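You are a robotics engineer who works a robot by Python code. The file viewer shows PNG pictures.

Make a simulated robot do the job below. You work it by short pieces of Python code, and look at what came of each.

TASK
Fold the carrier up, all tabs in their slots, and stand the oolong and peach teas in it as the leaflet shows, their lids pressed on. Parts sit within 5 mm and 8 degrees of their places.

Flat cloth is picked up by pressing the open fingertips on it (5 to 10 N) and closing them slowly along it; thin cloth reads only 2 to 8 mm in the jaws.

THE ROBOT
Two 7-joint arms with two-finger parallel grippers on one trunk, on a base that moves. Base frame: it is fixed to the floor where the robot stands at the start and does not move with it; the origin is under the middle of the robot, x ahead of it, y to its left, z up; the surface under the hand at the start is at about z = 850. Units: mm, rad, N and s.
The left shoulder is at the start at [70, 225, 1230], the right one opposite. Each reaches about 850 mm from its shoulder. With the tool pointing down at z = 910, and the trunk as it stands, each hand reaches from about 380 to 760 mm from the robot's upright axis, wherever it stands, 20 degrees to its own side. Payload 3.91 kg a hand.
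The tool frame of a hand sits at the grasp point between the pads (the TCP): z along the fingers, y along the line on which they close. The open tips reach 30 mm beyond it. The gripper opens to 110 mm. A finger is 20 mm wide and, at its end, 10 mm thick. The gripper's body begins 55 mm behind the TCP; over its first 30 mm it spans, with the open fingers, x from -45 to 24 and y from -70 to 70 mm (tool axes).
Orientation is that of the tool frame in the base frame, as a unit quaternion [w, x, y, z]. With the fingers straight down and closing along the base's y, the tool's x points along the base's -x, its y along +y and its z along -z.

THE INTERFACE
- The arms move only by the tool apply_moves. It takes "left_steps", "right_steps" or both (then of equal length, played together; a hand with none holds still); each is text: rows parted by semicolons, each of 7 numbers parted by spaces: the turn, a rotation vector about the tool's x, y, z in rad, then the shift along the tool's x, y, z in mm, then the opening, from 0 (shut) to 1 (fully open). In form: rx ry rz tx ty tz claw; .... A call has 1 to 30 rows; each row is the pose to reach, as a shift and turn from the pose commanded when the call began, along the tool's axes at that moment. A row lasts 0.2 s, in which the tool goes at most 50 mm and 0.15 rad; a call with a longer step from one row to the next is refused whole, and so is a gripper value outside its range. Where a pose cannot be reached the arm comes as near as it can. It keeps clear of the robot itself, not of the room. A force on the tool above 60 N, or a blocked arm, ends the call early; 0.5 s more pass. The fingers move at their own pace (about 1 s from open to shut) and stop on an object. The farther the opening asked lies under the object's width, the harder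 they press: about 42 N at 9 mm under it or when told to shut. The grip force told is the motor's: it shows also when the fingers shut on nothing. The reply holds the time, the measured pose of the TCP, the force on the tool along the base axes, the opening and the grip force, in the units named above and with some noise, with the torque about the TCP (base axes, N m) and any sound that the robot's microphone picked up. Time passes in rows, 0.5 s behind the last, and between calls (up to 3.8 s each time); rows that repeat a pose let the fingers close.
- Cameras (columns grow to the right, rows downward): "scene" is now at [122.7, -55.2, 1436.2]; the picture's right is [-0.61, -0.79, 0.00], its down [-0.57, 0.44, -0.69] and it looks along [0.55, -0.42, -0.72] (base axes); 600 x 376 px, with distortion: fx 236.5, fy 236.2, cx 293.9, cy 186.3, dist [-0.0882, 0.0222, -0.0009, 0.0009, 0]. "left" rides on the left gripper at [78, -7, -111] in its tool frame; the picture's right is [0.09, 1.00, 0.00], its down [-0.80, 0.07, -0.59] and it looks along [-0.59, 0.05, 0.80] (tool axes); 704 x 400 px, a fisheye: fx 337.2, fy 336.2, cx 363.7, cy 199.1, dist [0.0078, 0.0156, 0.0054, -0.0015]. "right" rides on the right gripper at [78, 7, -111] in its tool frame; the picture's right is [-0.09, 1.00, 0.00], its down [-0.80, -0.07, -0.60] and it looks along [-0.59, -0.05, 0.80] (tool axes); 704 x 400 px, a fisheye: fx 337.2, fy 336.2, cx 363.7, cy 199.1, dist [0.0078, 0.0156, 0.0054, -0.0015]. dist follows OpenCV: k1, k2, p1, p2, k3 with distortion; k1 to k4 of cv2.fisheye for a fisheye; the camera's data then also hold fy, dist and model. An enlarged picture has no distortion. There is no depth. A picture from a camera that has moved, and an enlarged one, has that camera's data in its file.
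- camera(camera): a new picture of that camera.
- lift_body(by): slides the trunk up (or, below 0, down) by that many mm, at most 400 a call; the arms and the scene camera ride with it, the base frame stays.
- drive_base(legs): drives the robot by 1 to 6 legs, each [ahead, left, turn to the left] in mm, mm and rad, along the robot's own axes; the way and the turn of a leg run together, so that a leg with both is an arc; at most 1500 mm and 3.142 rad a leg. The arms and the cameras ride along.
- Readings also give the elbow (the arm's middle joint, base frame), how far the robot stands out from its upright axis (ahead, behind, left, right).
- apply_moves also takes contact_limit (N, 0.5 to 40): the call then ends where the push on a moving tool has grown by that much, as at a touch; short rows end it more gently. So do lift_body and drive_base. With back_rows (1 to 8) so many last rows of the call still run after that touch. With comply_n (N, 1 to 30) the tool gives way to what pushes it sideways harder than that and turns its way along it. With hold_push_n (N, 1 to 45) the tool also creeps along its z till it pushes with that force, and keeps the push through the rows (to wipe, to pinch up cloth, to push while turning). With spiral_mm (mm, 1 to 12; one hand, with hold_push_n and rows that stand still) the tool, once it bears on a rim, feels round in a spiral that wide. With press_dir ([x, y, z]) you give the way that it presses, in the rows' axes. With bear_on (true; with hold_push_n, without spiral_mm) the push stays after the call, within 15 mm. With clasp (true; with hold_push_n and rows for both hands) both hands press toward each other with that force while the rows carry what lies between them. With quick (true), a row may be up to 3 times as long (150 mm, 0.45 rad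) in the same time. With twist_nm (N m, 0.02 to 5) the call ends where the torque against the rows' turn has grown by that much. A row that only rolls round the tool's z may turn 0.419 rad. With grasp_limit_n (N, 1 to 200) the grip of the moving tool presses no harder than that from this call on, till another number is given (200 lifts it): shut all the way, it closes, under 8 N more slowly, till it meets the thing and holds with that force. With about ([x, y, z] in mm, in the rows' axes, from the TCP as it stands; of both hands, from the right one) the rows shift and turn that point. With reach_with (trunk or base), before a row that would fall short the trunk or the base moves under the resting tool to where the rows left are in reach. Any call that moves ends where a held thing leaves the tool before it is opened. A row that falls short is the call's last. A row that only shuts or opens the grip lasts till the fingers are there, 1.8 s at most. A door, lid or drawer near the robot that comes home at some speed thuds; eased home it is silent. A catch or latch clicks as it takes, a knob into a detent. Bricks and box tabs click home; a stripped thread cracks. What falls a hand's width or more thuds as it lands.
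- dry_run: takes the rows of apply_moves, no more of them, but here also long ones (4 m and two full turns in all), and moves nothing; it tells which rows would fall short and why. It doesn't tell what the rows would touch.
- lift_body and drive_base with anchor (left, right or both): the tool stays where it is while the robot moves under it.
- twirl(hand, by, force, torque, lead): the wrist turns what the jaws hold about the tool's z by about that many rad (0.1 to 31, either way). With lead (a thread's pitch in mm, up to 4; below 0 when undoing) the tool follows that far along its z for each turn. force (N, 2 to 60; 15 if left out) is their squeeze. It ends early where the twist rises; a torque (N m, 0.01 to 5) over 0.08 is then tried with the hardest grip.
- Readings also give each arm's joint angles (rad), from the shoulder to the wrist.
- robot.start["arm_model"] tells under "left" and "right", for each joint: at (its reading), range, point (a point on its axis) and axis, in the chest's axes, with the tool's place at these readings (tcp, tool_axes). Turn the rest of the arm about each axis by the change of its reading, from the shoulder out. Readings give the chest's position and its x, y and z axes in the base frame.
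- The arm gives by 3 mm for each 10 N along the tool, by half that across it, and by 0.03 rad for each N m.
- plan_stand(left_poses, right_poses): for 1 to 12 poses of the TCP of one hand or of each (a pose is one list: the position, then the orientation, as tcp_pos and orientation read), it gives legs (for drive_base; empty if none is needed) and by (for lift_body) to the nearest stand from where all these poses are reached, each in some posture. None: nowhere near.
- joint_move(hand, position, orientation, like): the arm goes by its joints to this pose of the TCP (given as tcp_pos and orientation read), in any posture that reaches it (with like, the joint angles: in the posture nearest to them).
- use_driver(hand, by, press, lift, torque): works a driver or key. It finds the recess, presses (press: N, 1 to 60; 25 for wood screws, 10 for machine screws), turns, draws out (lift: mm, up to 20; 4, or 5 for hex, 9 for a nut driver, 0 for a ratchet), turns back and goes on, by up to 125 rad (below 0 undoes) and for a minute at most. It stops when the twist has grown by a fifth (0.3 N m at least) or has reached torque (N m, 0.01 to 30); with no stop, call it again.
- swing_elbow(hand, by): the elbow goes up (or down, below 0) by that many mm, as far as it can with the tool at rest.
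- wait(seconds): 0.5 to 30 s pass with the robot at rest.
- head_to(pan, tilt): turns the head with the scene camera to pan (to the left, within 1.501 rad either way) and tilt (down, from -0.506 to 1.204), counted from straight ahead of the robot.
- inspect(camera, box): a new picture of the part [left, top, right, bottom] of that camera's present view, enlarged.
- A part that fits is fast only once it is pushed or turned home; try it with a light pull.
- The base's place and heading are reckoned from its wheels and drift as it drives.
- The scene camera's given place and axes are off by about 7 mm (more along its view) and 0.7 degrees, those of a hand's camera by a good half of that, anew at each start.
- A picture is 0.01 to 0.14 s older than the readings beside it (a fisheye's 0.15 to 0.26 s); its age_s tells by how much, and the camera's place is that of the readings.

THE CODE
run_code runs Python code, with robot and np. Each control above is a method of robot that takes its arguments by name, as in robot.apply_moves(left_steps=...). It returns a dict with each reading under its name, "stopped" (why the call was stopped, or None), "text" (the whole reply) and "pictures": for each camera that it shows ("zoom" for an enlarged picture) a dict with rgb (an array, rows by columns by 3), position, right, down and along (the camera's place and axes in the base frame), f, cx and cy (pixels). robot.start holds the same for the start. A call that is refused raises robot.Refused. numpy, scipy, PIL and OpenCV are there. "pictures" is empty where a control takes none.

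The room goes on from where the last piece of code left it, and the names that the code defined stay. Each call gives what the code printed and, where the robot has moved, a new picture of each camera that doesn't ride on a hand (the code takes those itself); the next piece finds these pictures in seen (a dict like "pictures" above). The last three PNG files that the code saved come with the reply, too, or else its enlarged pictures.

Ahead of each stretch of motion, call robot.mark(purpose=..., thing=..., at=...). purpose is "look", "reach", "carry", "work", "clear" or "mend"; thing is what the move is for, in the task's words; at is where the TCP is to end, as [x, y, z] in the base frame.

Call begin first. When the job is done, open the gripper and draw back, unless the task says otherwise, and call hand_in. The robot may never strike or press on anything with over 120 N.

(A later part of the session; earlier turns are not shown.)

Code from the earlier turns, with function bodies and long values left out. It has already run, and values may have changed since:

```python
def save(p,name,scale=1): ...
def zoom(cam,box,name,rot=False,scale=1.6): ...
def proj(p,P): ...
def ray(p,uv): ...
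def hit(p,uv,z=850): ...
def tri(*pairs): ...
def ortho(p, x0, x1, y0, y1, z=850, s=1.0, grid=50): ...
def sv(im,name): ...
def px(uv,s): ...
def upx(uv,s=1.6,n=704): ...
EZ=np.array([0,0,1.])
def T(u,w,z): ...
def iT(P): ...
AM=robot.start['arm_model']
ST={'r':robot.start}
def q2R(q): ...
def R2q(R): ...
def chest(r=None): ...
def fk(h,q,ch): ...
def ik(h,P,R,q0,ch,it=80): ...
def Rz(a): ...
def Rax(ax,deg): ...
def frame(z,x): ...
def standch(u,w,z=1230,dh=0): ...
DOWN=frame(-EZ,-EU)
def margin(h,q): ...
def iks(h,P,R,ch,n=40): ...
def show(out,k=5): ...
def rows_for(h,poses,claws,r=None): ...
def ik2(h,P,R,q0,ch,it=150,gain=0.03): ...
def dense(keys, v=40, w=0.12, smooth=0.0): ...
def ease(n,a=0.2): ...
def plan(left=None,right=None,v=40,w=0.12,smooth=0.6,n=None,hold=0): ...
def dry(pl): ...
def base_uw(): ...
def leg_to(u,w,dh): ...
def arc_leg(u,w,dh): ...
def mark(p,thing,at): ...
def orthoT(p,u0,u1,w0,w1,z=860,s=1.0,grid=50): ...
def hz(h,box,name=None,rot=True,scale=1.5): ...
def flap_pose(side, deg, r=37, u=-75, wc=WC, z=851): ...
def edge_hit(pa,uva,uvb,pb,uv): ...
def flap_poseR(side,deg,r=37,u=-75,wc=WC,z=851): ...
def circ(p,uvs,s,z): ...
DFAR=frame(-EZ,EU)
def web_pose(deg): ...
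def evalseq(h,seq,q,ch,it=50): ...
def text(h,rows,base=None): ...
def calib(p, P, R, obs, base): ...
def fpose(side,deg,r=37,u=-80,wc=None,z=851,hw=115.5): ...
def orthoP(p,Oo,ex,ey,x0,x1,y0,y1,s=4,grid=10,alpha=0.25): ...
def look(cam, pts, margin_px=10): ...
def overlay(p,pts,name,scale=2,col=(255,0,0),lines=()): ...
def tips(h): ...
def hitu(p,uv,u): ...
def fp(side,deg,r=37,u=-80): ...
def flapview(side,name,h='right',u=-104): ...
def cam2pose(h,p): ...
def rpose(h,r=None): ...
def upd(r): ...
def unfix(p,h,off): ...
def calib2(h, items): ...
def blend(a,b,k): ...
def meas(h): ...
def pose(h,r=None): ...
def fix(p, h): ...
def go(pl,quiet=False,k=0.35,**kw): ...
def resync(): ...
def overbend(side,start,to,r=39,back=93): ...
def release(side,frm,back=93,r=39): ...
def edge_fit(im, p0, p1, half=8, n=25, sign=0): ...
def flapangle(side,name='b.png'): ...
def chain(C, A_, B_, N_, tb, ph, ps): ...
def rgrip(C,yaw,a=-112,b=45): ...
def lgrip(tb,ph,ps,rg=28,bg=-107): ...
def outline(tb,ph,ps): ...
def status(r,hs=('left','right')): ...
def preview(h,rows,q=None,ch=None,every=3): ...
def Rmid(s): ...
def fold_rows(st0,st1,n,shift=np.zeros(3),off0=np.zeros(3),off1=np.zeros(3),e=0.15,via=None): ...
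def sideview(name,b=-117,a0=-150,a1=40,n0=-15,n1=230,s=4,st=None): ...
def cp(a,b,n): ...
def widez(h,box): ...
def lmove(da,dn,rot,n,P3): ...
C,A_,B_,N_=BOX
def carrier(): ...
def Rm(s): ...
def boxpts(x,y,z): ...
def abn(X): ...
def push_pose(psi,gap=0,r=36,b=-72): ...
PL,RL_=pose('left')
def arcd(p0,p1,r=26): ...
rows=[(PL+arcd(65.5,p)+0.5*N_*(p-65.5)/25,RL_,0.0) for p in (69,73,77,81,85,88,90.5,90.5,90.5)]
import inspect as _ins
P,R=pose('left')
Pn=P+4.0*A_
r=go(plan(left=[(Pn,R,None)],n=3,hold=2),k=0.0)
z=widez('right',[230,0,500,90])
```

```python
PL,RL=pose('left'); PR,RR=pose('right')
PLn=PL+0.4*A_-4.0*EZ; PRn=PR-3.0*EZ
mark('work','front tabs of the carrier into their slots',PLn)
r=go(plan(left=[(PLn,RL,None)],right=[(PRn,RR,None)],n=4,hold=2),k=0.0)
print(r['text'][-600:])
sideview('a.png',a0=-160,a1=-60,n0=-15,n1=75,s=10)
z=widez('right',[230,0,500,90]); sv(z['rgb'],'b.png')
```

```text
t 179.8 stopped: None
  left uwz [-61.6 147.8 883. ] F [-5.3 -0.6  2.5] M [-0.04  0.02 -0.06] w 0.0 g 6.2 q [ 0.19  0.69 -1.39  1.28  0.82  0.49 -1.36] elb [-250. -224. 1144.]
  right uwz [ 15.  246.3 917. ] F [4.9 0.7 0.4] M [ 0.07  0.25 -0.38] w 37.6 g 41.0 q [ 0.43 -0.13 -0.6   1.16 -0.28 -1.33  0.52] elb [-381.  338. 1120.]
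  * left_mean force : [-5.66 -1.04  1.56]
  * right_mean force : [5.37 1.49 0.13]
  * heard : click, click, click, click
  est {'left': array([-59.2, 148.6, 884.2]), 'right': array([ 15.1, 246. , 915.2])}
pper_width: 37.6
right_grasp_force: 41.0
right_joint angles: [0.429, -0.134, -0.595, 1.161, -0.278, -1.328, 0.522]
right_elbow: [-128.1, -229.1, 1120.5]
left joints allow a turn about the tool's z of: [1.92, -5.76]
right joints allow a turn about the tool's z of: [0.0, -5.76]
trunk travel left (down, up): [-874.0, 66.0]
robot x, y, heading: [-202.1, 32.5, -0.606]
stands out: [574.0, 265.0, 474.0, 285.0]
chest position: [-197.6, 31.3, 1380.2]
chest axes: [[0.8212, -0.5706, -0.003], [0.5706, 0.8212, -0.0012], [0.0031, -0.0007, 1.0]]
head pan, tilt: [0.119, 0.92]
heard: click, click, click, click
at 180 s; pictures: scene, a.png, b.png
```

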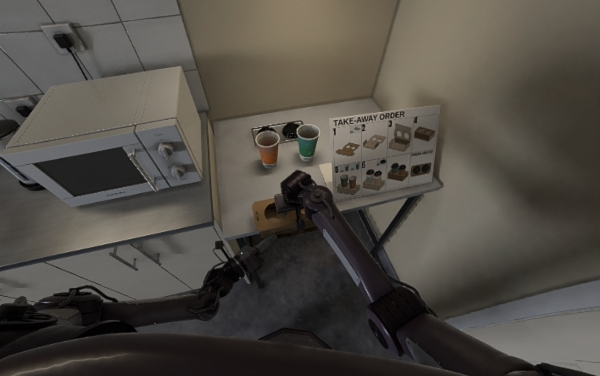

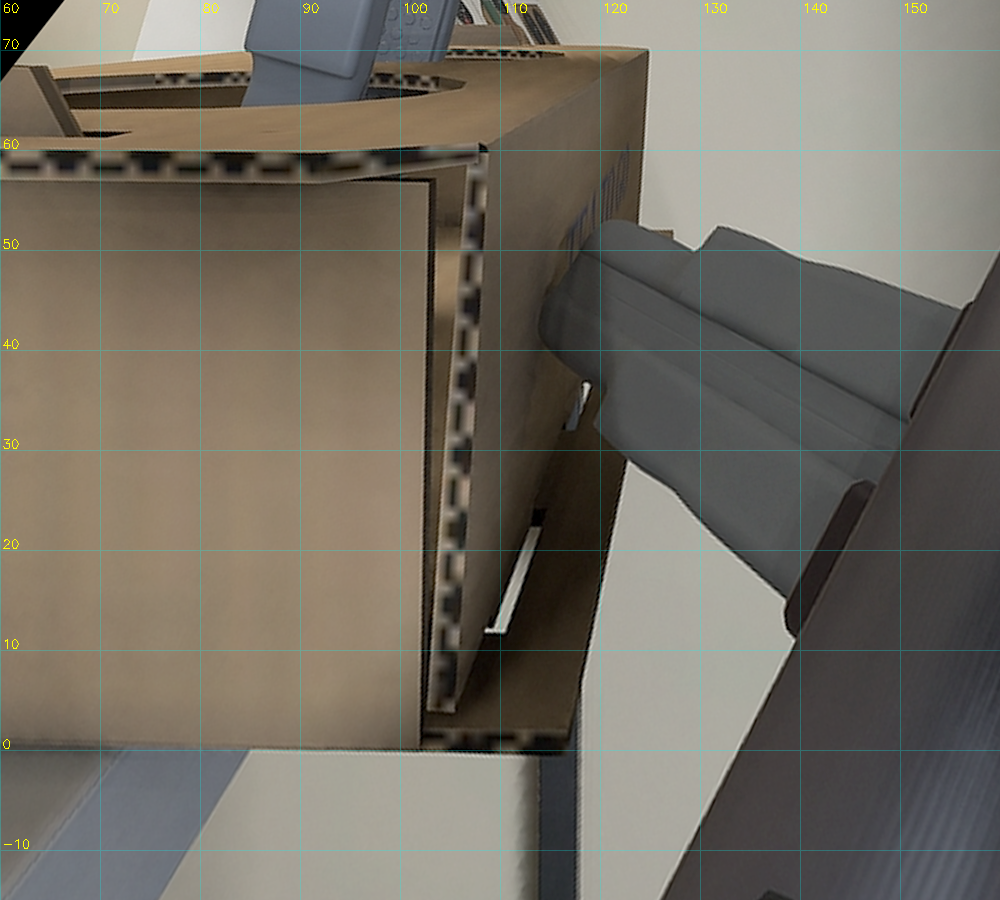

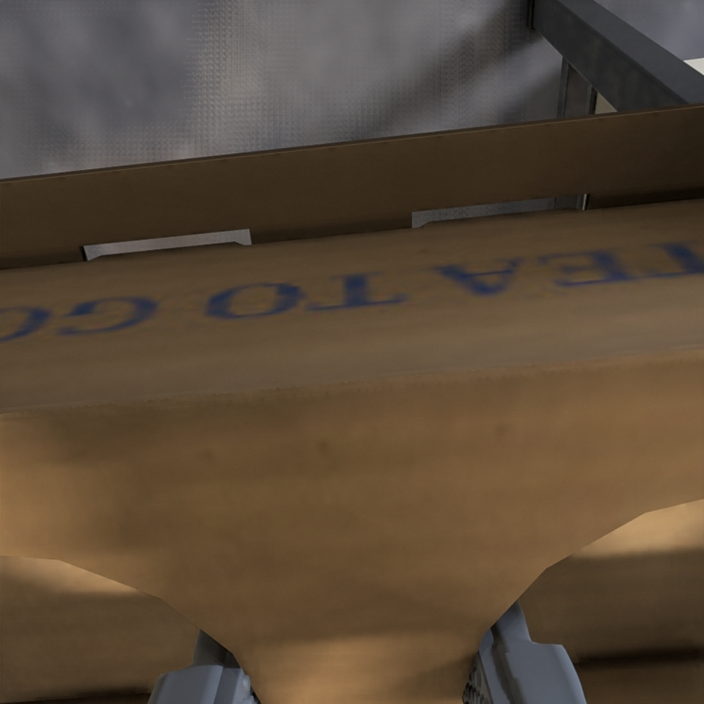

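```python
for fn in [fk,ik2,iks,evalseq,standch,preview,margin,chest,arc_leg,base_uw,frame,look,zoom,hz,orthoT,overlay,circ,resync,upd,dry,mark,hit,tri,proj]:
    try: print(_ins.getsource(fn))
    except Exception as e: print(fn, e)
print(iT(np.zeros(3)), base_uw(), DOWN, DFAR)
print(robot.start['text'][:3000])
```

```text
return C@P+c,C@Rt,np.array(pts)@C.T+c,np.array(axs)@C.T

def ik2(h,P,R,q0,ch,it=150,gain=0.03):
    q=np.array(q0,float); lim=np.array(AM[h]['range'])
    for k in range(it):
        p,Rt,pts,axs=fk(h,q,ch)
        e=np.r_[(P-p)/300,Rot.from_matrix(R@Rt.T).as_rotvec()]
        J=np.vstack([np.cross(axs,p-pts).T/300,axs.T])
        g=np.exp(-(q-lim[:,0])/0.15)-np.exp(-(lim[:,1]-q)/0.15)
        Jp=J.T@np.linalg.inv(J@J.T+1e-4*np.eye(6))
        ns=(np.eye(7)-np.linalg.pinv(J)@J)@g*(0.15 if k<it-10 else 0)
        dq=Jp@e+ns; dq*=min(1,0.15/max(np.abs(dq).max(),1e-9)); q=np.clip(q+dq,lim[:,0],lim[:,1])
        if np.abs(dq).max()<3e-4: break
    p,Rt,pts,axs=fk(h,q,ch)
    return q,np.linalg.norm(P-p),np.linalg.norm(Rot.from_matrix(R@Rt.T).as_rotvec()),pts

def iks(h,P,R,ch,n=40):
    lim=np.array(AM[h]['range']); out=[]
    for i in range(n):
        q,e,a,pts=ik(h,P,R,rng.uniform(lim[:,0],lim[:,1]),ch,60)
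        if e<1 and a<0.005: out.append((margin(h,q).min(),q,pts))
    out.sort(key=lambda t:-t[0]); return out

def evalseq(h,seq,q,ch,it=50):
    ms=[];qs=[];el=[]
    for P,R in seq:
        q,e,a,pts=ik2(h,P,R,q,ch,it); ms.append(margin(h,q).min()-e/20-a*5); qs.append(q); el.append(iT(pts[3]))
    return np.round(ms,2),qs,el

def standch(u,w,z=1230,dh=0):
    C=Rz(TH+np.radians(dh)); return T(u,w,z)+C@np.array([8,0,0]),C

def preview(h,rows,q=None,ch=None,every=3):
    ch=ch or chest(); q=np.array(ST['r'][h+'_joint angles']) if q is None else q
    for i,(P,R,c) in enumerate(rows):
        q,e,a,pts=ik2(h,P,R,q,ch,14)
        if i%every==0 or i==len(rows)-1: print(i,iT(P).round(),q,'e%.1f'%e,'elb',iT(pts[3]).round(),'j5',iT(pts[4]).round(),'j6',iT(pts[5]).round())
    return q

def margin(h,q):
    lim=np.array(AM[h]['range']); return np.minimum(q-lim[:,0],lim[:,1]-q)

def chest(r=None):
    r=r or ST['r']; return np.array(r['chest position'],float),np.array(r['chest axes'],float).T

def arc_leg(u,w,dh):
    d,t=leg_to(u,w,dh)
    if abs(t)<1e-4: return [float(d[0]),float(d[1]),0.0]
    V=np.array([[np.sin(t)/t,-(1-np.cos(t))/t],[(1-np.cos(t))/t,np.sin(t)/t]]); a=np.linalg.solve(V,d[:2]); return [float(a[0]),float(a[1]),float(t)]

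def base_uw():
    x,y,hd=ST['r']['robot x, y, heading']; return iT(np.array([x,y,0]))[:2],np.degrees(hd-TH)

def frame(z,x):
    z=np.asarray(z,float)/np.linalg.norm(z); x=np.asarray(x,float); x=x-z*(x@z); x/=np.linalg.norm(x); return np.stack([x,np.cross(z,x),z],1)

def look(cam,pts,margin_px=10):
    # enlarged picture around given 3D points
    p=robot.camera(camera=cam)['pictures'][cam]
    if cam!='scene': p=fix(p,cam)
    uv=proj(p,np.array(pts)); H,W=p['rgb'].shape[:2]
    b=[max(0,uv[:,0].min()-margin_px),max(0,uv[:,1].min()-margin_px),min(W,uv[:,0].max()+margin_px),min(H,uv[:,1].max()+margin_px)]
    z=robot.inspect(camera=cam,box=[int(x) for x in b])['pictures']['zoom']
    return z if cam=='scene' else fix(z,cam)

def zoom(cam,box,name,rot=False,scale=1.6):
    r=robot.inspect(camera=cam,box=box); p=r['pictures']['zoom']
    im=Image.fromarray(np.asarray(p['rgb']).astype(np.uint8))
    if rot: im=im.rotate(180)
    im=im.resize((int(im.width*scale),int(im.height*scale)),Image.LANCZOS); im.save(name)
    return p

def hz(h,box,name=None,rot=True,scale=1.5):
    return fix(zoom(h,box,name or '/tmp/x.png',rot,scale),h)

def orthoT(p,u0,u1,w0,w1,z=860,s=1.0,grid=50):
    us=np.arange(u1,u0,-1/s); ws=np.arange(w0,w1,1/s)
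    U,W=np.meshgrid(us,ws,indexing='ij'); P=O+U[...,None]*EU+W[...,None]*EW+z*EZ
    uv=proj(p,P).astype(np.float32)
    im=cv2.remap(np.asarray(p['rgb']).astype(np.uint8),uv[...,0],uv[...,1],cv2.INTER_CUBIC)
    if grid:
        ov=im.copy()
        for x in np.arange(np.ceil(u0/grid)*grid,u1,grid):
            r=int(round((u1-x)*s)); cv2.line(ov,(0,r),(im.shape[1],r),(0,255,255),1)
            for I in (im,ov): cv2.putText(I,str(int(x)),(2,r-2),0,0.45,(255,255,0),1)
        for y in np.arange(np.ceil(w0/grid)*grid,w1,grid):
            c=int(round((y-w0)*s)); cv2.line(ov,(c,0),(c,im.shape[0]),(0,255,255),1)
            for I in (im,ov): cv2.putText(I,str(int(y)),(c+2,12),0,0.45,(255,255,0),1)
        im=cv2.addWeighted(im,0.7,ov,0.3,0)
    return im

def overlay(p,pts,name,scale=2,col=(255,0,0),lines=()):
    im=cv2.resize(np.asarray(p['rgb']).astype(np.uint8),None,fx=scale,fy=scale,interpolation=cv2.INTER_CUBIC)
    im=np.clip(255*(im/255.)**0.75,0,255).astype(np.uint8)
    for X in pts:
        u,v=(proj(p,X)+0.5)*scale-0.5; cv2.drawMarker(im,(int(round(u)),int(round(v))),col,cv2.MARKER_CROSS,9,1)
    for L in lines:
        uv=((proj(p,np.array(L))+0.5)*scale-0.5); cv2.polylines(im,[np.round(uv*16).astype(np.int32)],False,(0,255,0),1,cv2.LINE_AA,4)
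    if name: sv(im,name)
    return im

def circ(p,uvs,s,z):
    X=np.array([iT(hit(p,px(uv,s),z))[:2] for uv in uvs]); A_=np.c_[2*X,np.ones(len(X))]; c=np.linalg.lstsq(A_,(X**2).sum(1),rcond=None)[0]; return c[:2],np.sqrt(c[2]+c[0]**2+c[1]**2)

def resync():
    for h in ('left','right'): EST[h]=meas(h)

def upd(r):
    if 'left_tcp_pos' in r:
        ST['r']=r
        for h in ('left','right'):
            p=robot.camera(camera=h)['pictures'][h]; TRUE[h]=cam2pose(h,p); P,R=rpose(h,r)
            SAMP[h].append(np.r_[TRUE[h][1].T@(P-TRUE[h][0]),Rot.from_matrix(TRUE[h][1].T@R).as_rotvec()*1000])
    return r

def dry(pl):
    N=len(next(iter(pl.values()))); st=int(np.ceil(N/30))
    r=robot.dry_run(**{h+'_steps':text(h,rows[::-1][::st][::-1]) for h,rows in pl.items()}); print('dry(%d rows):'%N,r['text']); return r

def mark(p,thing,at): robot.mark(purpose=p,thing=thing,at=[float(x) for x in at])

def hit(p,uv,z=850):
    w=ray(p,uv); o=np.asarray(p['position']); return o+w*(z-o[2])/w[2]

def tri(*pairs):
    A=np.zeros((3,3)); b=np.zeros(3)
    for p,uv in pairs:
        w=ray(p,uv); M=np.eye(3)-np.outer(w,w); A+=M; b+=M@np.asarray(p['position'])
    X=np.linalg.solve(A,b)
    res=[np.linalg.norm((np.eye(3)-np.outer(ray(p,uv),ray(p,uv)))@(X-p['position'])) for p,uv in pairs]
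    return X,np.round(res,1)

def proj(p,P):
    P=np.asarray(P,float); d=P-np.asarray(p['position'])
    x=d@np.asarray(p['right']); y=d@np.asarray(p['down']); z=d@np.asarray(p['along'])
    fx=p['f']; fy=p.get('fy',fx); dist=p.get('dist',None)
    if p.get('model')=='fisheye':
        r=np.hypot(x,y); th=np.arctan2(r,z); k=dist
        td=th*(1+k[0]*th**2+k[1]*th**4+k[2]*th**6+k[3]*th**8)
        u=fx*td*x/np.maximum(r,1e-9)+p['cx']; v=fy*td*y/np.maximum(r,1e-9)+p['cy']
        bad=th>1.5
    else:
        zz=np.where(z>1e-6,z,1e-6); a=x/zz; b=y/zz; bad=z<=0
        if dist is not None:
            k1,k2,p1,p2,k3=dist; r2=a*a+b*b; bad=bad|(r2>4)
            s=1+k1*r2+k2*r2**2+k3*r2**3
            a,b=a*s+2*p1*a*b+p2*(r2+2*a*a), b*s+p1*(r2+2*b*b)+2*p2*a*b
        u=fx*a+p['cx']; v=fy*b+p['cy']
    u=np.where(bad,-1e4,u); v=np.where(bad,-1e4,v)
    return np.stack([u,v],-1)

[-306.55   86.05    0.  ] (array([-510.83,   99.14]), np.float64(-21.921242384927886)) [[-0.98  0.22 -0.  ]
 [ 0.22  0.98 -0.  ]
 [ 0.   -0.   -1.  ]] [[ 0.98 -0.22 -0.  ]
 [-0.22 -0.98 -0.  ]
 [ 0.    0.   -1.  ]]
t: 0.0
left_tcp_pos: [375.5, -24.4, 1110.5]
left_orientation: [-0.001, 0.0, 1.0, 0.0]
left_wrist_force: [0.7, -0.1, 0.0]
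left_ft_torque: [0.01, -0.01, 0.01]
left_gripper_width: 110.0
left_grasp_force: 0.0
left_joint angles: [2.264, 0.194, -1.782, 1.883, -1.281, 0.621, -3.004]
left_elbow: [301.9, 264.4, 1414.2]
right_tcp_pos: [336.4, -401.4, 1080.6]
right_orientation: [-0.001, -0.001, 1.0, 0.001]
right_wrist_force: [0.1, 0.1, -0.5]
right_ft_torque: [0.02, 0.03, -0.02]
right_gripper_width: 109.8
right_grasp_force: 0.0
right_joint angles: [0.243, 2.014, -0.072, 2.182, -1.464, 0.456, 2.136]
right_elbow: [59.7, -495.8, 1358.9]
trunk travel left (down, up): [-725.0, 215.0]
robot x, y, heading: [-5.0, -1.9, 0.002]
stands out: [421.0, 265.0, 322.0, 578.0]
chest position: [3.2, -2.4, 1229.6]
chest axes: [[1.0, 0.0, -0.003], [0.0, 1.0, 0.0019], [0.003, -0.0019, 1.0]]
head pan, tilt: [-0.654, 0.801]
at 180 s; pictures: none, as the robot has not moved
```

```python
z=zoom('scene',[235,105,335,180],'a.png',scale=1.6)
for h in ('right',):
    print(AM[h]['range'])
    p,Rt,pts,axs=fk(h,np.array(ST['r'][h+'_joint angles']),chest())
    print(iT(pts).round() if False else [iT(x).round() for x in pts], iT(p).round())
    print([round(np.linalg.norm(pts[i+1]-pts[i])) for i in range(6)], np.linalg.norm(p-pts[6]), np.linalg.norm(p-pts[5]))
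pl=robot.camera(camera='left')['pictures']['left']; sv(np.asarray(pl['rgb']).astype(np.uint8),'b.png')
```

```text
[[-1.15192, 2.96706], [-0.40143, 2.56563], [-2.56563, 2.56563], [0.03491, 2.51327], [-1.46608, 1.46608], [-2.00713, 2.00713], [-3.00197, 3.00197]]
[array([-502.,  266., 1381.]), array([-528.,  331., 1381.]), array([-489.,  334., 1300.]), array([-381.,  336., 1119.]), array([-102.,  278., 1104.]), array([ -36.,  242., 1103.]), array([ -22.,  243., 1049.])] [ 13. 244. 919.]
[70, 90, 211, 286, 75, 55] 135.00444073448458 190.00652047196894
at 180 s; pictures: a.png, b.png
```

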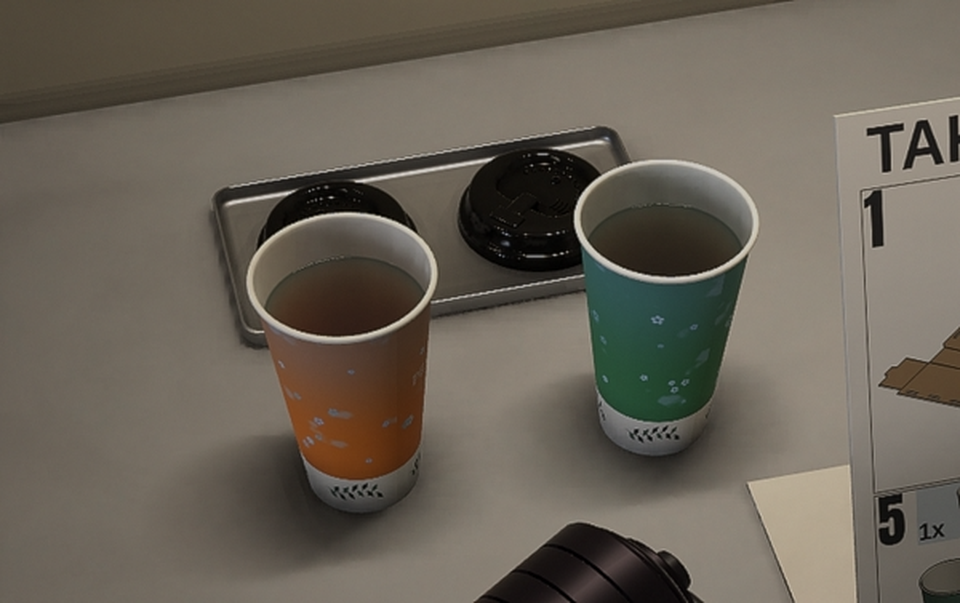

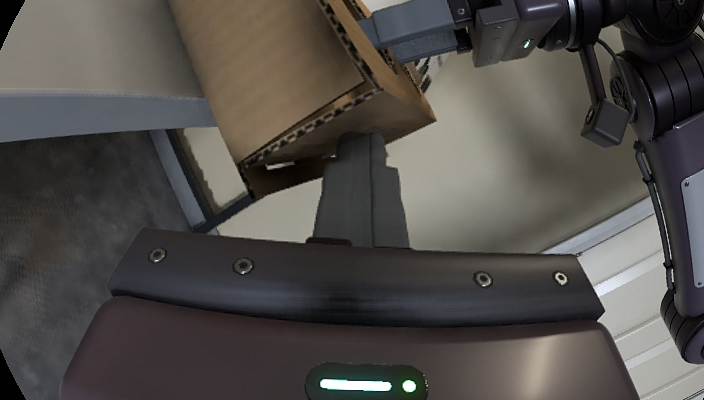

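```python
z=zoom('scene',[330,155,390,205],'a.png',scale=1.8)
z=zoom('scene',[380,148,440,198],'b.png',scale=1.8)
z=zoom('scene',[328,103,443,205],'c.png',scale=2.2)
```

```text
at 180 s; pictures: a.png, b.png, c.png
```

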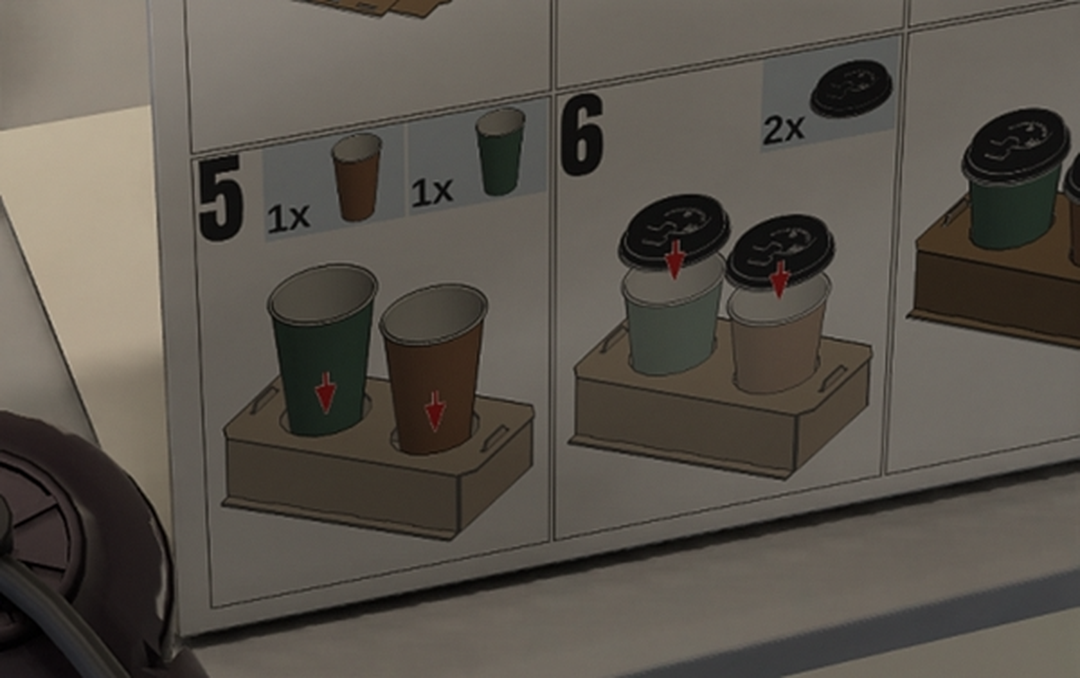

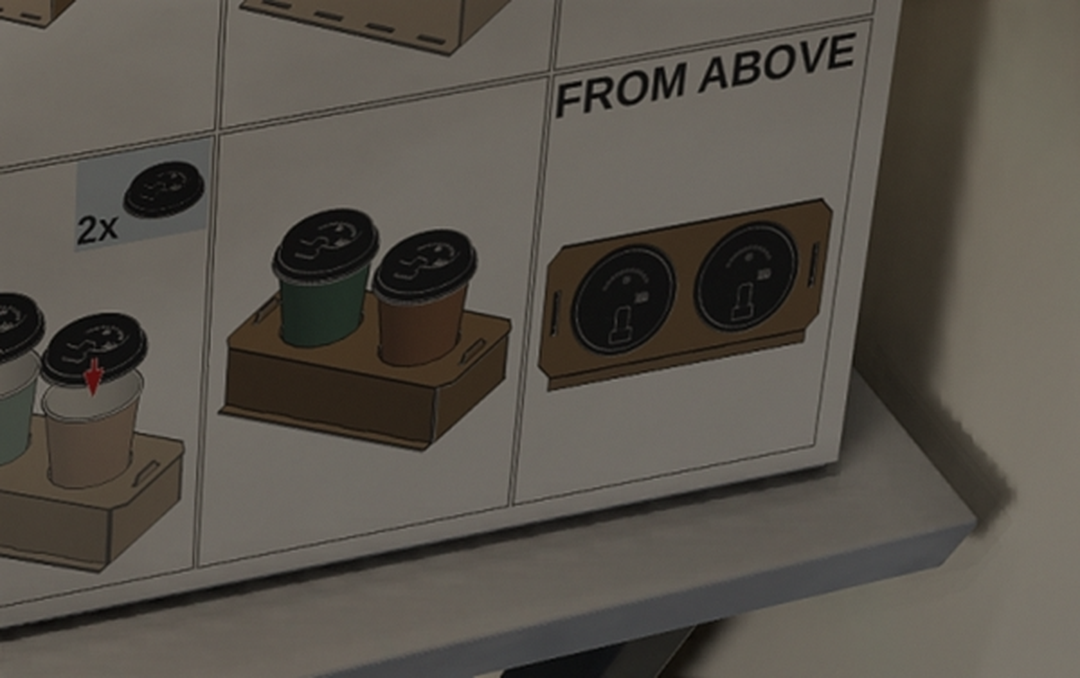

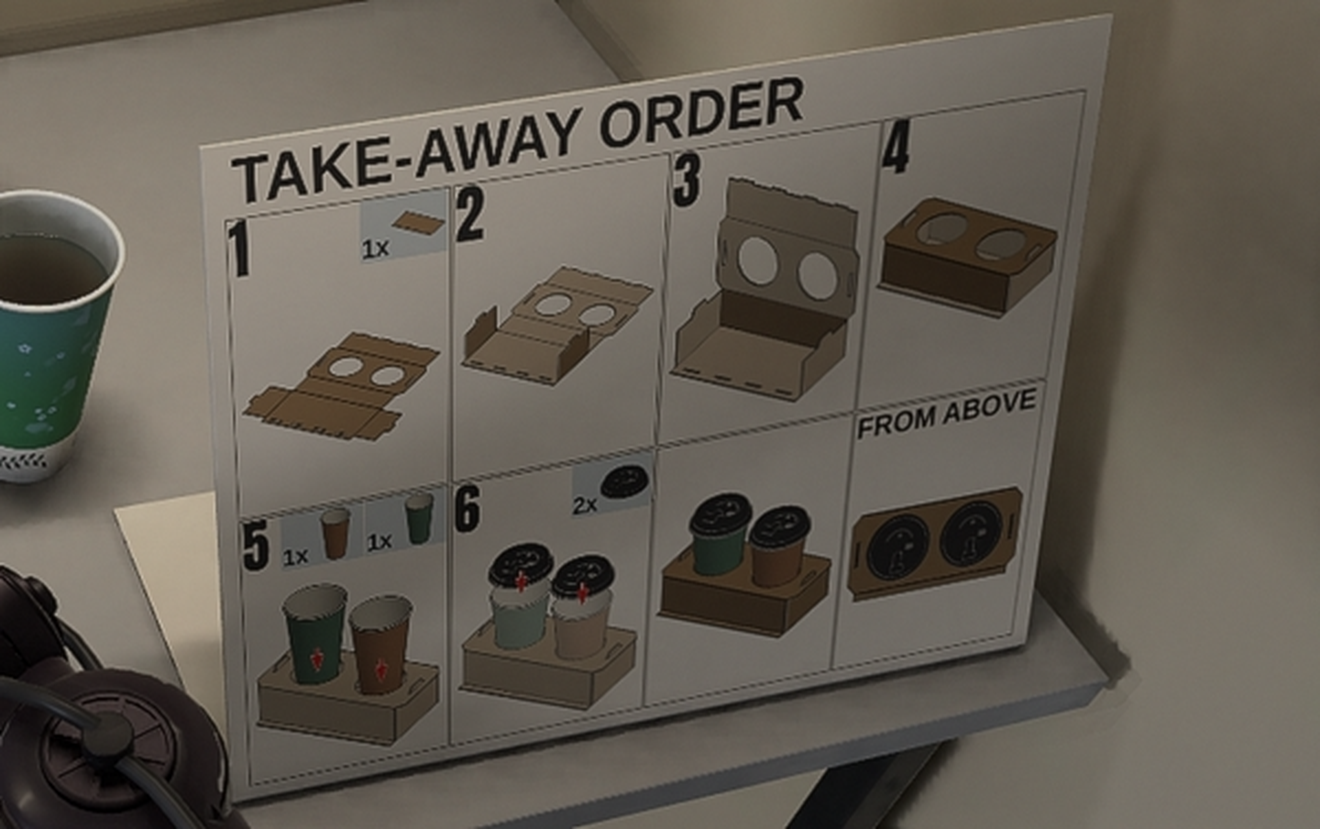

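```python
def RY(deg): return Rz(np.radians(deg))@DOWN   # yaw to the left, 0 = camera near
def segd(A,B,pts):
    d=B-A; t=np.clip((pts-A)@d/(d@d),0,1); return np.linalg.norm(pts-A-t[:,None]*d,axis=1).min()
def ring(u,w,z,r,n=16): return np.array([T(u+r*np.cos(a),w+r*np.sin(a),z) for a in np.linspace(0,2*np.pi,n,endpoint=False)]+[T(u,w,z)])
LEAF=np.array([T(40+150*f,w,850+270*f) for f in np.linspace(0,1,12) for w in np.linspace(398,800,15)])
MICRO=np.array([T(u,-43,z) for u in np.linspace(197,560,12) for z in np.linspace(930,1200,10)]+[T(165,w,z) for w in np.linspace(-43,-500,14) for z in np.linspace(930,1200,10)])
def jobseq(hu,hw,yc,yh,yl):
    S=[]
    def seg(a,b,n=3):
        for f in np.linspace(0,1,n+1)[1:]: S.append((T(*(np.array(a[:3])*(1-f)+np.array(b[:3])*f)),RY(a[3]*(1-f)+b[3]*f)))
    K=[(hu,hw,918,0),(hu,hw,1040,yc/2),(297,372,1040,yc),(297,372,970,yc),(297,372,1045,yc),(hu,hw-55,1045,yh),(hu,hw-55,972,yh),(297,214,1040,yc),(297,214,970,yc),(hu,hw+55,1045,yh),(hu,hw+55,972,yh),(400,240,1040,yl),(480,238,883,yl),(400,240,1040,yl),(hu,hw-55,1015,yh),(400,340,1040,yl),(480,348,883,yl),(400,340,1040,yl),(hu,hw+55,1015,yh)]
    S.append((T(*K[0][:3]),RY(0)))
    for a,b in zip(K[:-1],K[1:]): seg(a,b,2)
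    return S
def score(h,S,q,ch,hu,hw,verbose=False):
    OB=np.vstack([ring(hu,hw-55,1005,48),ring(hu,hw+55,1005,48),LEAF,MICRO])
    mm=9;cl=999;out=[]
    for i,(P,R) in enumerate(S):
        q,e,a,pts=ik2(h,P,R,q,ch,60 if i==0 else 25)
        m=margin(h,q).min()-e/20-a*5
        c=min(segd(pts[2],pts[3],OB),segd(pts[3],pts[4],OB),segd(pts[4],pts[5],OB))
        mm=min(mm,m); cl=min(cl,c)
        if verbose: print(i,iT(P).round(),q.round(2),'m%.2f c%.0f'%(m,c),'elb',iT(pts[3]).round())
    return round(mm,2),round(cl)
import time; t0=time.time()
q0=np.array(ST['r']['right_joint angles'])
res=[]
for (u,w,dh) in [(-290,130,40),(-290,100,55),(-280,80,30),(-290,160,55)]:
  for zt in (1230,1310,1380):
    for y in (90,-90,50,-50):
        res.append((score('right',jobseq(160,235,y,y,y),q0,standch(u,w,zt,dh),160,235),u,w,dh,zt,y))
for x in sorted(res,key=lambda t:-min(t[0][0],(t[0][1]-50)/200))[:15]: print(x)
print(time.time()-t0)
```

```text
((np.float64(-0.88), 70), -290, 160, 55, 1380, 90)
((np.float64(-0.89), 72), -290, 160, 55, 1380, 50)
((np.float64(-0.93), 58), -290, 130, 40, 1380, 90)
((np.float64(-0.93), 81), -290, 100, 55, 1380, 90)
((np.float64(-0.93), 84), -290, 100, 55, 1380, 50)
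((np.float64(-0.93), 58), -280, 80, 30, 1380, 90)
((np.float64(-0.93), 61), -280, 80, 30, 1380, 50)
((np.float64(-0.94), 60), -290, 130, 40, 1380, 50)
((np.float64(-0.94), 67), -280, 80, 30, 1380, -50)
((np.float64(-0.95), 65), -290, 130, 40, 1380, -50)
((np.float64(-0.95), 69), -280, 80, 30, 1380, -90)
((np.float64(-0.96), 66), -290, 130, 40, 1380, -90)
((np.float64(-0.97), 74), -290, 160, 55, 1380, -50)
((np.float64(-0.98), 88), -290, 100, 55, 1380, -50)
((np.float64(-1.01), 75), -290, 160, 55, 1380, -90)
10.518863201141357
at 180 s; pictures: none, as the robot has not moved
```

```python
np.set_printoptions(linewidth=200,suppress=True)
print(score('right',jobseq(160,235,90,90,90),q0,standch(-290,100,1310,55),160,235,True))
S=jobseq(160,235,90,90,90)
r=robot.plan_stand(right_poses=[list(map(float,np.r_[S[i][0],R2q(S[i][1])])) for i in (6,12,16,20,24,28,32,36)])
print(r['text'])
```

```text
0 [160. 235. 918.] [-0.47 -0.23  0.84  2.28  0.74 -1.88 -0.6 ] m0.13 c82 elb [-178.  237. 1041.]
1 [160. 235. 979.] [-0.45 -0.19  0.93  2.42  0.56 -2.01 -0.85] m-0.79 c127 elb [-166.  241. 1037.]
2 [ 160.  235. 1040.] [-0.33 -0.11  1.08  2.51  0.35 -2.01 -1.16] m-4.26 c154 elb [-126.  229. 1023.]
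3 [ 229.  304. 1040.] [-0.1   0.09  1.33  2.23  0.17 -2.01 -1.68] m-4.32 c109 elb [ -40.  214. 1015.]
4 [ 297.  372. 1040.] [ 0.02  0.33  1.46  1.89  0.02 -2.01 -2.1 ] m-3.04 c74 elb [  35.  227. 1033.]
5 [ 297.  372. 1005.] [ 0.02  0.26  1.47  1.85  0.01 -2.01 -2.09] m-1.58 c70 elb [  20.  216. 1026.]
6 [297. 372. 970.] [ 0.02  0.21  1.47  1.81  0.01 -2.01 -2.09] m-0.18 c62 elb [   7.  208. 1022.]
7 [ 297.  372. 1008.] [ 0.02  0.27  1.47  1.85  0.   -2.01 -2.09] m-1.68 c70 elb [  21.  216. 1027.]
8 [ 297.  372. 1045.] [ 0.03  0.34  1.47  1.89  0.   -2.01 -2.09] m-3.25 c75 elb [  38.  226. 1035.]
9 [ 229.  276. 1045.] [-0.    0.05  1.31  2.27  0.02 -2.01 -1.93] m-4.62 c103 elb [ -33.  182. 1012.]
10 [ 160.  180. 1045.] [-0.16 -0.21  0.99  2.51  0.03 -2.01 -1.64] m-3.99 c144 elb [-123.  170. 1016.]
11 [ 160.  180. 1008.] [-0.31 -0.24  0.9   2.5   0.17 -2.01 -1.67] m-1.93 c143 elb [-154.  198. 1025.]
12 [160. 180. 972.] [-0.43 -0.22  0.79  2.44  0.36 -2.01 -1.74] m-0.01 c124 elb [-170.  226. 1035.]
13 [ 229.  197. 1006.] [-0.17 -0.02  0.96  2.28  0.22 -2.01 -1.75] m-2.52 c103 elb [ -79.  204. 1013.]
14 [ 297.  214. 1040.] [ 0.03  0.2   1.04  2.08  0.11 -2.01 -1.75] m-3.85 c75 elb [   8.  195. 1021.]
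15 [ 297.  214. 1005.] [ 0.02  0.11  1.06  2.04  0.06 -2.01 -1.73] m-2.16 c71 elb [ -13.  182. 1015.]
16 [297. 214. 970.] [ 0.    0.06  1.07  1.99  0.05 -2.01 -1.73] m-0.61 c64 elb [ -30.  178. 1012.]
17 [ 229.  252. 1008.] [-0.05 -0.06  1.22  2.25  0.04 -2.01 -1.87] m-2.54 c101 elb [ -68.  173. 1010.]
18 [ 160.  290. 1045.] [-0.05 -0.13  1.44  2.47  0.05 -2.01 -2.08] m-4.72 c143 elb [ -87.  166. 1011.]
19 [ 160.  290. 1008.] [-0.07 -0.24  1.43  2.41  0.05 -2.01 -2.09] m-2.35 c137 elb [-116.  151. 1015.]
20 [160. 290. 972.] [-0.1  -0.31  1.4   2.35  0.1  -2.01 -2.11] m-0.38 c120 elb [-138.  146. 1020.]
21 [ 280.  265. 1006.] [ 0.01  0.1   1.22  2.07  0.04 -2.01 -1.87] m-2.26 c78 elb [ -20.  186. 1014.]
22 [ 400.  240. 1040.] [ 0.21  0.43  1.06  1.66  0.03 -2.01 -1.74] m-1.94 c56 elb [  90.  194. 1054.]
23 [440. 239. 962.] [ 0.24  0.44  1.04  1.39  0.03 -1.89 -1.73] m0.12 c56 elb [  95.  191. 1058.]
24 [480. 238. 883.] [ 0.31  0.53  1.    1.    0.03 -1.61 -1.72] m0.39 c70 elb [ 123.  191. 1077.]
25 [440. 239. 962.] [ 0.24  0.44  1.04  1.39  0.03 -1.89 -1.73] m0.12 c56 elb [  95.  191. 1058.]
26 [ 400.  240. 1040.] [ 0.22  0.43  1.06  1.66  0.01 -2.01 -1.73] m-1.94 c55 elb [  90.  193. 1054.]
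27 [ 280.  210. 1028.] [ 0.04  0.1   1.07  2.13  0.02 -2.01 -1.7 ] m-3.39 c79 elb [ -13.  177. 1015.]
28 [ 160.  180. 1015.] [-0.27 -0.25  0.92  2.51  0.12 -2.01 -1.66] m-2.30 c145 elb [-149.  188. 1023.]
29 [ 280.  260. 1028.] [-0.    0.15  1.19  2.1   0.09 -2.01 -1.87] m-3.31 c82 elb [ -10.  196. 1017.]
30 [ 400.  340. 1040.] [ 0.14  0.54  1.26  1.54  0.03 -2.01 -1.95] m-1.34 c69 elb [  98.  231. 1066.]
31 [440. 344. 962.] [ 0.17  0.56  1.24  1.26  0.03 -1.85 -1.93] m0.16 c71 elb [ 108.  228. 1073.]
32 [480. 348. 883.] [ 0.25  0.69  1.19  0.82  0.03 -1.55 -1.92] m0.46 c90 elb [ 139.  234. 1100.]
33 [440. 344. 962.] [ 0.17  0.56  1.24  1.26  0.04 -1.85 -1.93] m0.16 c71 elb [ 108.  228. 1073.]
34 [ 400.  340. 1040.] [ 0.15  0.54  1.27  1.54  0.02 -2.01 -1.94] m-1.34 c69 elb [  99.  230. 1066.]
35 [ 280.  315. 1028.] [ 0.03  0.18  1.36  2.03  0.01 -2.01 -1.98] m-3.09 c81 elb [   5.  198. 1020.]
36 [ 160.  290. 1015.] [-0.04 -0.22  1.45  2.42  0.02 -2.01 -2.08] m-2.74 c138 elb [-108.  148. 1014.]
(np.float64(-4.72), 55)
legs: [[525.0, -75.0, 0.0], [0.0, 0.0, 1.047]]
by: 0.0
at 180 s; pictures: scene
```

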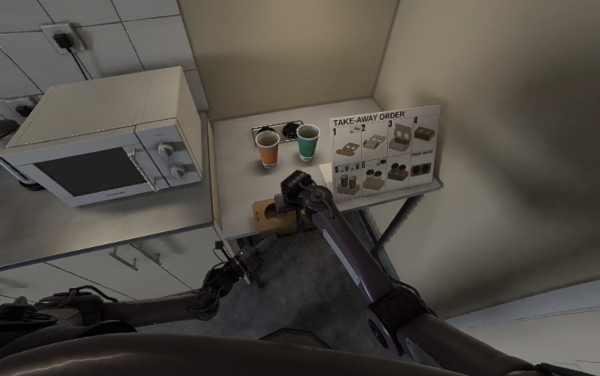

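```python
t0=time.time()
def fams(h,ch,P,R,n=24):
    out=[]
    for m,q,pts in iks(h,P,R,ch,n):
        q,e,a,pts=ik2(h,P,R,q,ch,150)
        if e<1 and not any(np.abs(q-o).max()<0.35 for o in out): out.append(q)
    return out
res=[]
for h,stands in (('left',[(-290,400,-22),(-290,350,-45),(-290,300,-30)]),('right',[(-290,130,40),(-290,80,22)])):
  for (u,w,dh) in stands:
    for zt in (1300,1400):
      ch=standch(u,w,zt,dh)
      for y in (90,-90):
        S=jobseq(160,235,y,y,y)[4:]
        for q in fams(h,ch,*S[0],n=10):
            res.append((score(h,S,q,ch,160,235),h,u,w,dh,zt,y,q.round(2)))
for x in sorted(res,key=lambda t:-min(t[0][0],(t[0][1]-50)/200))[:25]: print(x)
print(time.time()-t0)
```

```text
((np.float64(0.06), 117), 'right', -290, 130, 40, 1300, -90, array([ 2.29,  0.29,  2.03,  1.9 ,  0.72,  0.46, -1.52]))
((np.float64(0.05), 117), 'right', -290, 130, 40, 1300, 90, array([2.19, 0.25, 1.97, 1.88, 0.85, 0.42, 1.68]))
((np.float64(0.02), 117), 'left', -290, 350, -45, 1300, -90, array([ 2.22, -0.2 ,  2.31,  1.92,  0.82,  0.41,  2.28]))
((np.float64(-0.04), 59), 'left', -290, 350, -45, 1400, 90, array([ 0.1 ,  0.09,  0.41,  1.85,  0.1 , -1.98,  1.85]))
((np.float64(-0.04), 59), 'left', -290, 350, -45, 1400, -90, array([ 0.1 ,  0.09,  0.41,  1.85,  0.1 , -1.98, -1.29]))
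((np.float64(-0.33), 117), 'left', -290, 350, -45, 1400, -90, array([ 1.7 ,  1.25, -2.05,  1.74, -1.22, -0.02,  1.26]))
((np.float64(-0.34), 117), 'left', -290, 350, -45, 1400, 90, array([-0.89,  2.21,  0.23,  1.81, -0.76,  0.22, -1.65]))
((np.float64(-0.34), 117), 'left', -290, 350, -45, 1400, 90, array([ 1.76,  1.24, -2.12,  1.74, -1.19, -0.  , -1.87]))
((np.float64(-2.24), 74), 'left', -290, 300, -30, 1400, -90, array([ 0.36,  0.02, -0.03,  1.56,  0.09, -1.92, -1.11]))
((np.float64(-2.25), 71), 'left', -290, 300, -30, 1400, 90, array([ 0.36,  0.05, -0.07,  1.55,  0.2 , -1.92,  1.95]))
((np.float64(-4.92), 117), 'right', -290, 130, 40, 1300, -90, array([ 0.23,  2.14, -0.79,  1.87, -0.92,  0.39, -2.31]))
((np.float64(-4.93), 117), 'right', -290, 130, 40, 1300, 90, array([ 0.23,  2.14, -0.79,  1.87, -0.93,  0.39,  0.83]))
((np.float64(-7.67), 117), 'left', -290, 350, -45, 1300, 90, array([-0.56,  2.16,  0.22,  1.9 , -1.03,  0.34, -1.7 ]))
((np.float64(-7.67), 113), 'left', -290, 350, -45, 1300, 90, array([ 2.21,  1.25, -2.33,  1.84, -1.39,  0.14, -1.83]))
((np.float64(-7.67), 117), 'left', -290, 350, -45, 1300, -90, array([-0.56,  2.16,  0.23,  1.9 , -1.03,  0.34,  1.44]))
((np.float64(-7.67), 113), 'left', -290, 350, -45, 1300, -90, array([ 2.21,  1.25, -2.33,  1.84, -1.39,  0.14,  1.31]))
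((np.float64(-8.19), 117), 'left', -290, 350, -45, 1400, -90, array([ 1.9 , -0.19,  2.31,  1.8 ,  0.85,  0.18,  2.37]))
((np.float64(-8.2), 117), 'left', -290, 350, -45, 1400, 90, array([ 1.9 , -0.19,  2.31,  1.8 ,  0.85,  0.18, -0.77]))
((np.float64(-8.41), 117), 'left', -290, 400, -22, 1300, 90, array([ 2.02,  0.65, -2.24,  1.58, -1.18,  0.35, -1.88]))
((np.float64(-8.42), 117), 'left', -290, 400, -22, 1300, -90, array([ 2.02,  0.65, -2.24,  1.58, -1.18,  0.35,  1.26]))
((np.float64(-10.46), 117), 'right', -290, 80, 22, 1300, -90, array([ 2.09,  0.03,  2.15,  1.68,  0.94,  0.46, -1.32]))
((np.float64(-10.48), 117), 'right', -290, 80, 22, 1300, 90, array([2.1 , 0.03, 2.16, 1.68, 0.91, 0.47, 1.81]))
((np.float64(-12.28), 117), 'right', -290, 130, 40, 1400, -90, array([ 1.85,  0.32,  2.09,  1.75,  0.93,  0.16, -1.35]))
((np.float64(-12.28), 117), 'right', -290, 130, 40, 1400, -90, array([ 2.14,  0.49,  2.27,  1.8 ,  0.53,  0.31, -1.57]))
((np.float64(-13.06), 117), 'right', -290, 80, 22, 1300, -90, array([-0.51,  2.16,  0.02,  1.68, -0.96,  0.45, -2.35]))
12.110090017318726
at 180 s; pictures: none, as the robot has not moved
```

```python
def jobseq(hu,hw,yc,yh,yl,zg=960):
    S=[]
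    def seg(a,b,n=3):
        for f in np.linspace(0,1,n+1)[1:]: S.append((T(*(np.array(a[:3])*(1-f)+np.array(b[:3])*f)),RY(a[3]*(1-f)+b[3]*f)))
    zh=zg+72
    K=[(hu,hw,918,0),(hu,hw,1020,yc/2),(297,372,1025,yc),(297,372,zg,yc),(297,372,zh,yc),(hu,hw-55,zh,yh),(hu,hw-55,zg,yh),(297,214,1025,yc),(297,214,zg,yc),(hu,hw+55,zh,yh),(hu,hw+55,zg,yh),(300,240,1030,yl),(480,238,883,yl),(300,240,1030,yl),(hu,hw-55,1015,yh),(300,340,1030,yl),(480,348,883,yl),(300,340,1030,yl),(hu,hw+55,1015,yh)]
    S.append((T(*K[0][:3]),RY(0)))
    for a,b in zip(K[:-1],K[1:]): seg(a,b,2)
    return S
res=[]
for (u,w,dh) in [(-270,130,40),(-270,160,50),(-240,200,35),(-220,220,25),(-250,220,50)]:
  for zt in (1380,1410,1440):
    for hu in (160,):
        res.append((score('right',jobseq(hu,235,-70,-70,-70),q0,standch(u,w,zt,dh),hu,235),u,w,dh,zt,hu))
for x in sorted(res,key=lambda t:-min(t[0][0],(t[0][1]-50)/200))[:15]: print(x)
print(score('right',jobseq(160,235,-70,-70,-70),q0,standch(-270,130,1420,40),160,235,True))
```

```text
((np.float64(0.1), 72), -250, 220, 50, 1440, 160)
((np.float64(0.05), 76), -270, 130, 40, 1410, 160)
((np.float64(0.04), 65), -250, 220, 50, 1410, 160)
((np.float64(0.14), 57), -240, 200, 35, 1440, 160)
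((np.float64(0.06), 50), -240, 200, 35, 1410, 160)
((np.float64(0.06), 34), -220, 220, 25, 1410, 160)
((np.float64(-0.26), 82), -270, 160, 50, 1410, 160)
((np.float64(-0.29), 42), -220, 220, 25, 1440, 160)
((np.float64(-0.34), 69), -270, 130, 40, 1380, 160)
((np.float64(-0.35), 27), -220, 220, 25, 1380, 160)
((np.float64(-0.38), 44), -240, 200, 35, 1380, 160)
((np.float64(-0.41), 78), -270, 130, 40, 1440, 160)
((np.float64(-0.52), 57), -250, 220, 50, 1380, 160)
((np.float64(-0.53), 74), -270, 160, 50, 1380, 160)
((np.float64(-1.53), 84), -270, 160, 50, 1440, 160)
0 [160. 235. 918.] [-0.41 -0.3   0.62  2.01 -0.24 -1.51  0.26] m0.10 c103 elb [-196.  259. 1148.]
1 [160. 235. 969.] [-0.44 -0.28  0.54  2.16  0.04 -1.65  0.36] m0.12 c152 elb [-199.  266. 1150.]
2 [ 160.  235. 1020.] [-0.47 -0.16  0.44  2.29  0.29 -1.81  0.56] m0.20 c189 elb [-187.  299. 1148.]
3 [ 229.  304. 1022.] [-0.25 -0.05  0.69  2.09  0.39 -1.89  0.55] m0.12 c134 elb [-116.  289. 1126.]
4 [ 297.  372. 1025.] [-0.06  0.13  0.86  1.81  0.42 -1.9   0.66] m0.11 c92 elb [ -39.  298. 1125.]
5 [297. 372. 992.] [-0.05  0.09  0.88  1.75  0.41 -1.81  0.65] m0.20 c82 elb [ -43.  286. 1123.]
6 [297. 372. 960.] [-0.03  0.06  0.9   1.67  0.4  -1.71  0.62] m0.29 c77 elb [ -44.  275. 1122.]
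7 [297. 372. 996.] [-0.05  0.09  0.88  1.75  0.4  -1.82  0.65] m0.19 c83 elb [ -43.  287. 1123.]
8 [ 297.  372. 1032.] [-0.05  0.12  0.88  1.83  0.36 -1.92  0.7 ] m0.09 c94 elb [ -37.  295. 1125.]
9 [ 229.  276. 1032.] [-0.26 -0.03  0.61  2.12  0.38 -1.91  0.96] m0.09 c159 elb [-114.  295. 1126.]
10 [ 160.  180. 1032.] [-0.46  0.02  0.21  2.29  0.39 -1.86  1.37] m0.14 c196 elb [-151.  334. 1143.]
11 [160. 180. 996.] [-0.47 -0.01  0.2   2.2   0.43 -1.76  1.31] m0.25 c169 elb [-160.  328. 1144.]
12 [160. 180. 960.] [-0.46 -0.06  0.2   2.1   0.47 -1.65  1.24] m0.34 c141 elb [-167.  316. 1143.]
13 [229. 197. 992.] [-0.26  0.01  0.34  2.02  0.45 -1.8   1.16] m0.21 c154 elb [-107.  299. 1126.]
14 [ 297.  214. 1025.] [-0.05  0.11  0.45  1.88  0.38 -1.9   1.11] m0.10 c154 elb [ -40.  282. 1123.]
15 [297. 214. 992.] [-0.06  0.07  0.46  1.81  0.37 -1.81  1.09] m0.20 c144 elb [ -49.  274. 1122.]
16 [297. 214. 960.] [-0.05  0.03  0.48  1.73  0.38 -1.72  1.07] m0.29 c128 elb [ -54.  266. 1121.]
17 [229. 252. 996.] [-0.27 -0.05  0.53  2.04  0.41 -1.81  1.  ] m0.20 c157 elb [-120.  290. 1127.]
18 [ 160.  290. 1032.] [-0.48 -0.15  0.57  2.31  0.51 -1.86  0.85] m0.14 c152 elb [-185.  306. 1148.]
19 [160. 290. 996.] [-0.48 -0.16  0.54  2.21  0.64 -1.76  0.75] m0.24 c130 elb [-186.  302. 1148.]
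20 [160. 290. 960.] [-0.44 -0.2   0.53  2.1   0.75 -1.66  0.61] m0.20 c116 elb [-184.  286. 1144.]
21 [230. 265. 995.] [-0.29  0.04  0.46  2.01  0.71 -1.83  0.79] m0.18 c153 elb [-108.  314. 1129.]
22 [ 300.  240. 1030.] [-0.08  0.18  0.45  1.87  0.57 -1.93  0.94] m0.07 c154 elb [ -33.  302. 1126.]
23 [390. 239. 956.] [ 0.23  0.19  0.54  1.35  0.51 -1.65  0.85] m0.35 c135 elb [  37.  250. 1140.]
24 [480. 238. 883.] [ 0.68  0.4   0.6   0.43  0.29 -1.19  0.95] m0.39 c177 elb [ 154.  232. 1221.]
25 [390. 239. 956.] [ 0.23  0.19  0.53  1.34  0.53 -1.65  0.83] m0.35 c135 elb [  38.  250. 1140.]
26 [ 300.  240. 1030.] [-0.07  0.17  0.46  1.87  0.53 -1.93  0.96] m0.08 c154 elb [ -34.  299. 1126.]
27 [ 230.  210. 1022.] [-0.27  0.08  0.34  2.08  0.52 -1.9   1.1 ] m0.11 c171 elb [ -96.  315. 1128.]
28 [ 160.  180. 1015.] [-0.47  0.07  0.15  2.24  0.54 -1.82  1.28] m0.18 c183 elb [-145.  346. 1145.]
29 [ 230.  260. 1022.] [-0.28  0.02  0.51  2.09  0.5  -1.9   0.95] m0.11 c168 elb [-109.  308. 1128.]
30 [ 300.  340. 1030.] [-0.07  0.13  0.78  1.84  0.41 -1.92  0.75] m0.09 c111 elb [ -40.  296. 1125.]
31 [390. 344. 956.] [ 0.2   0.24  0.79  1.32  0.37 -1.64  0.73] m0.36 c107 elb [  41.  274. 1142.]
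32 [480. 348. 883.] [ 0.65  0.59  0.72  0.31  0.16 -1.15  0.88] m0.27 c136 elb [ 166.  286. 1237.]
33 [390. 344. 956.] [ 0.2   0.24  0.8   1.32  0.34 -1.64  0.75] m0.36 c106 elb [  40.  274. 1142.]
34 [ 300.  340. 1030.] [-0.06  0.11  0.8   1.85  0.36 -1.91  0.78] m0.09 c110 elb [ -40.  291. 1124.]
35 [ 230.  315. 1022.] [-0.24 -0.06  0.74  2.08  0.38 -1.89  0.83] m0.12 c126 elb [-114.  286. 1125.]
36 [ 160.  290. 1015.] [-0.47 -0.18  0.57  2.27  0.51 -1.81  0.83] m0.20 c141 elb [-188.  298. 1148.]
(np.float64(0.07), 77)
at 180 s; pictures: none, as the robot has not moved
```

```python
PL,RL=pose('left')
PLn=PL-22*A_+4*EZ
mark('clear','front wall of the carrier',PLn)
r=go(plan(left=[(PLn,RL,None)],n=5,hold=1),k=0.0)
status(r,('right',))
sideview('a.png',a0=-160,a1=-40,n0=-15,n1=75,s=9)
z=widez('right',[230,0,500,90]); sv(z['rgb'],'b.png')
```

```text
t 181.3 stopped: None
  left uwz [-79.8 147.5 888.4] F [ 0.2 -0.4 -1. ] M [ 0.03 -0.04  0.01] w 0.0 g 6.5 q [ 0.17  0.71 -1.41  1.34  0.84  0.46 -1.4 ] elb [-255. -233. 1145.]
  est {'left': array([-81.2, 148.5, 888.3])}
t 181.3 stopped: None
  right uwz [ 14.  246.2 916.1] F [-0.6 -0.1  2.5] M [-0.   -0.06 -0.07] w 37.6 g 41.2 q [ 0.43 -0.14 -0.58  1.16 -0.29 -1.34  0.51] elb [-385.  335. 1119.]
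at 181 s; pictures: scene, a.png, b.png
```

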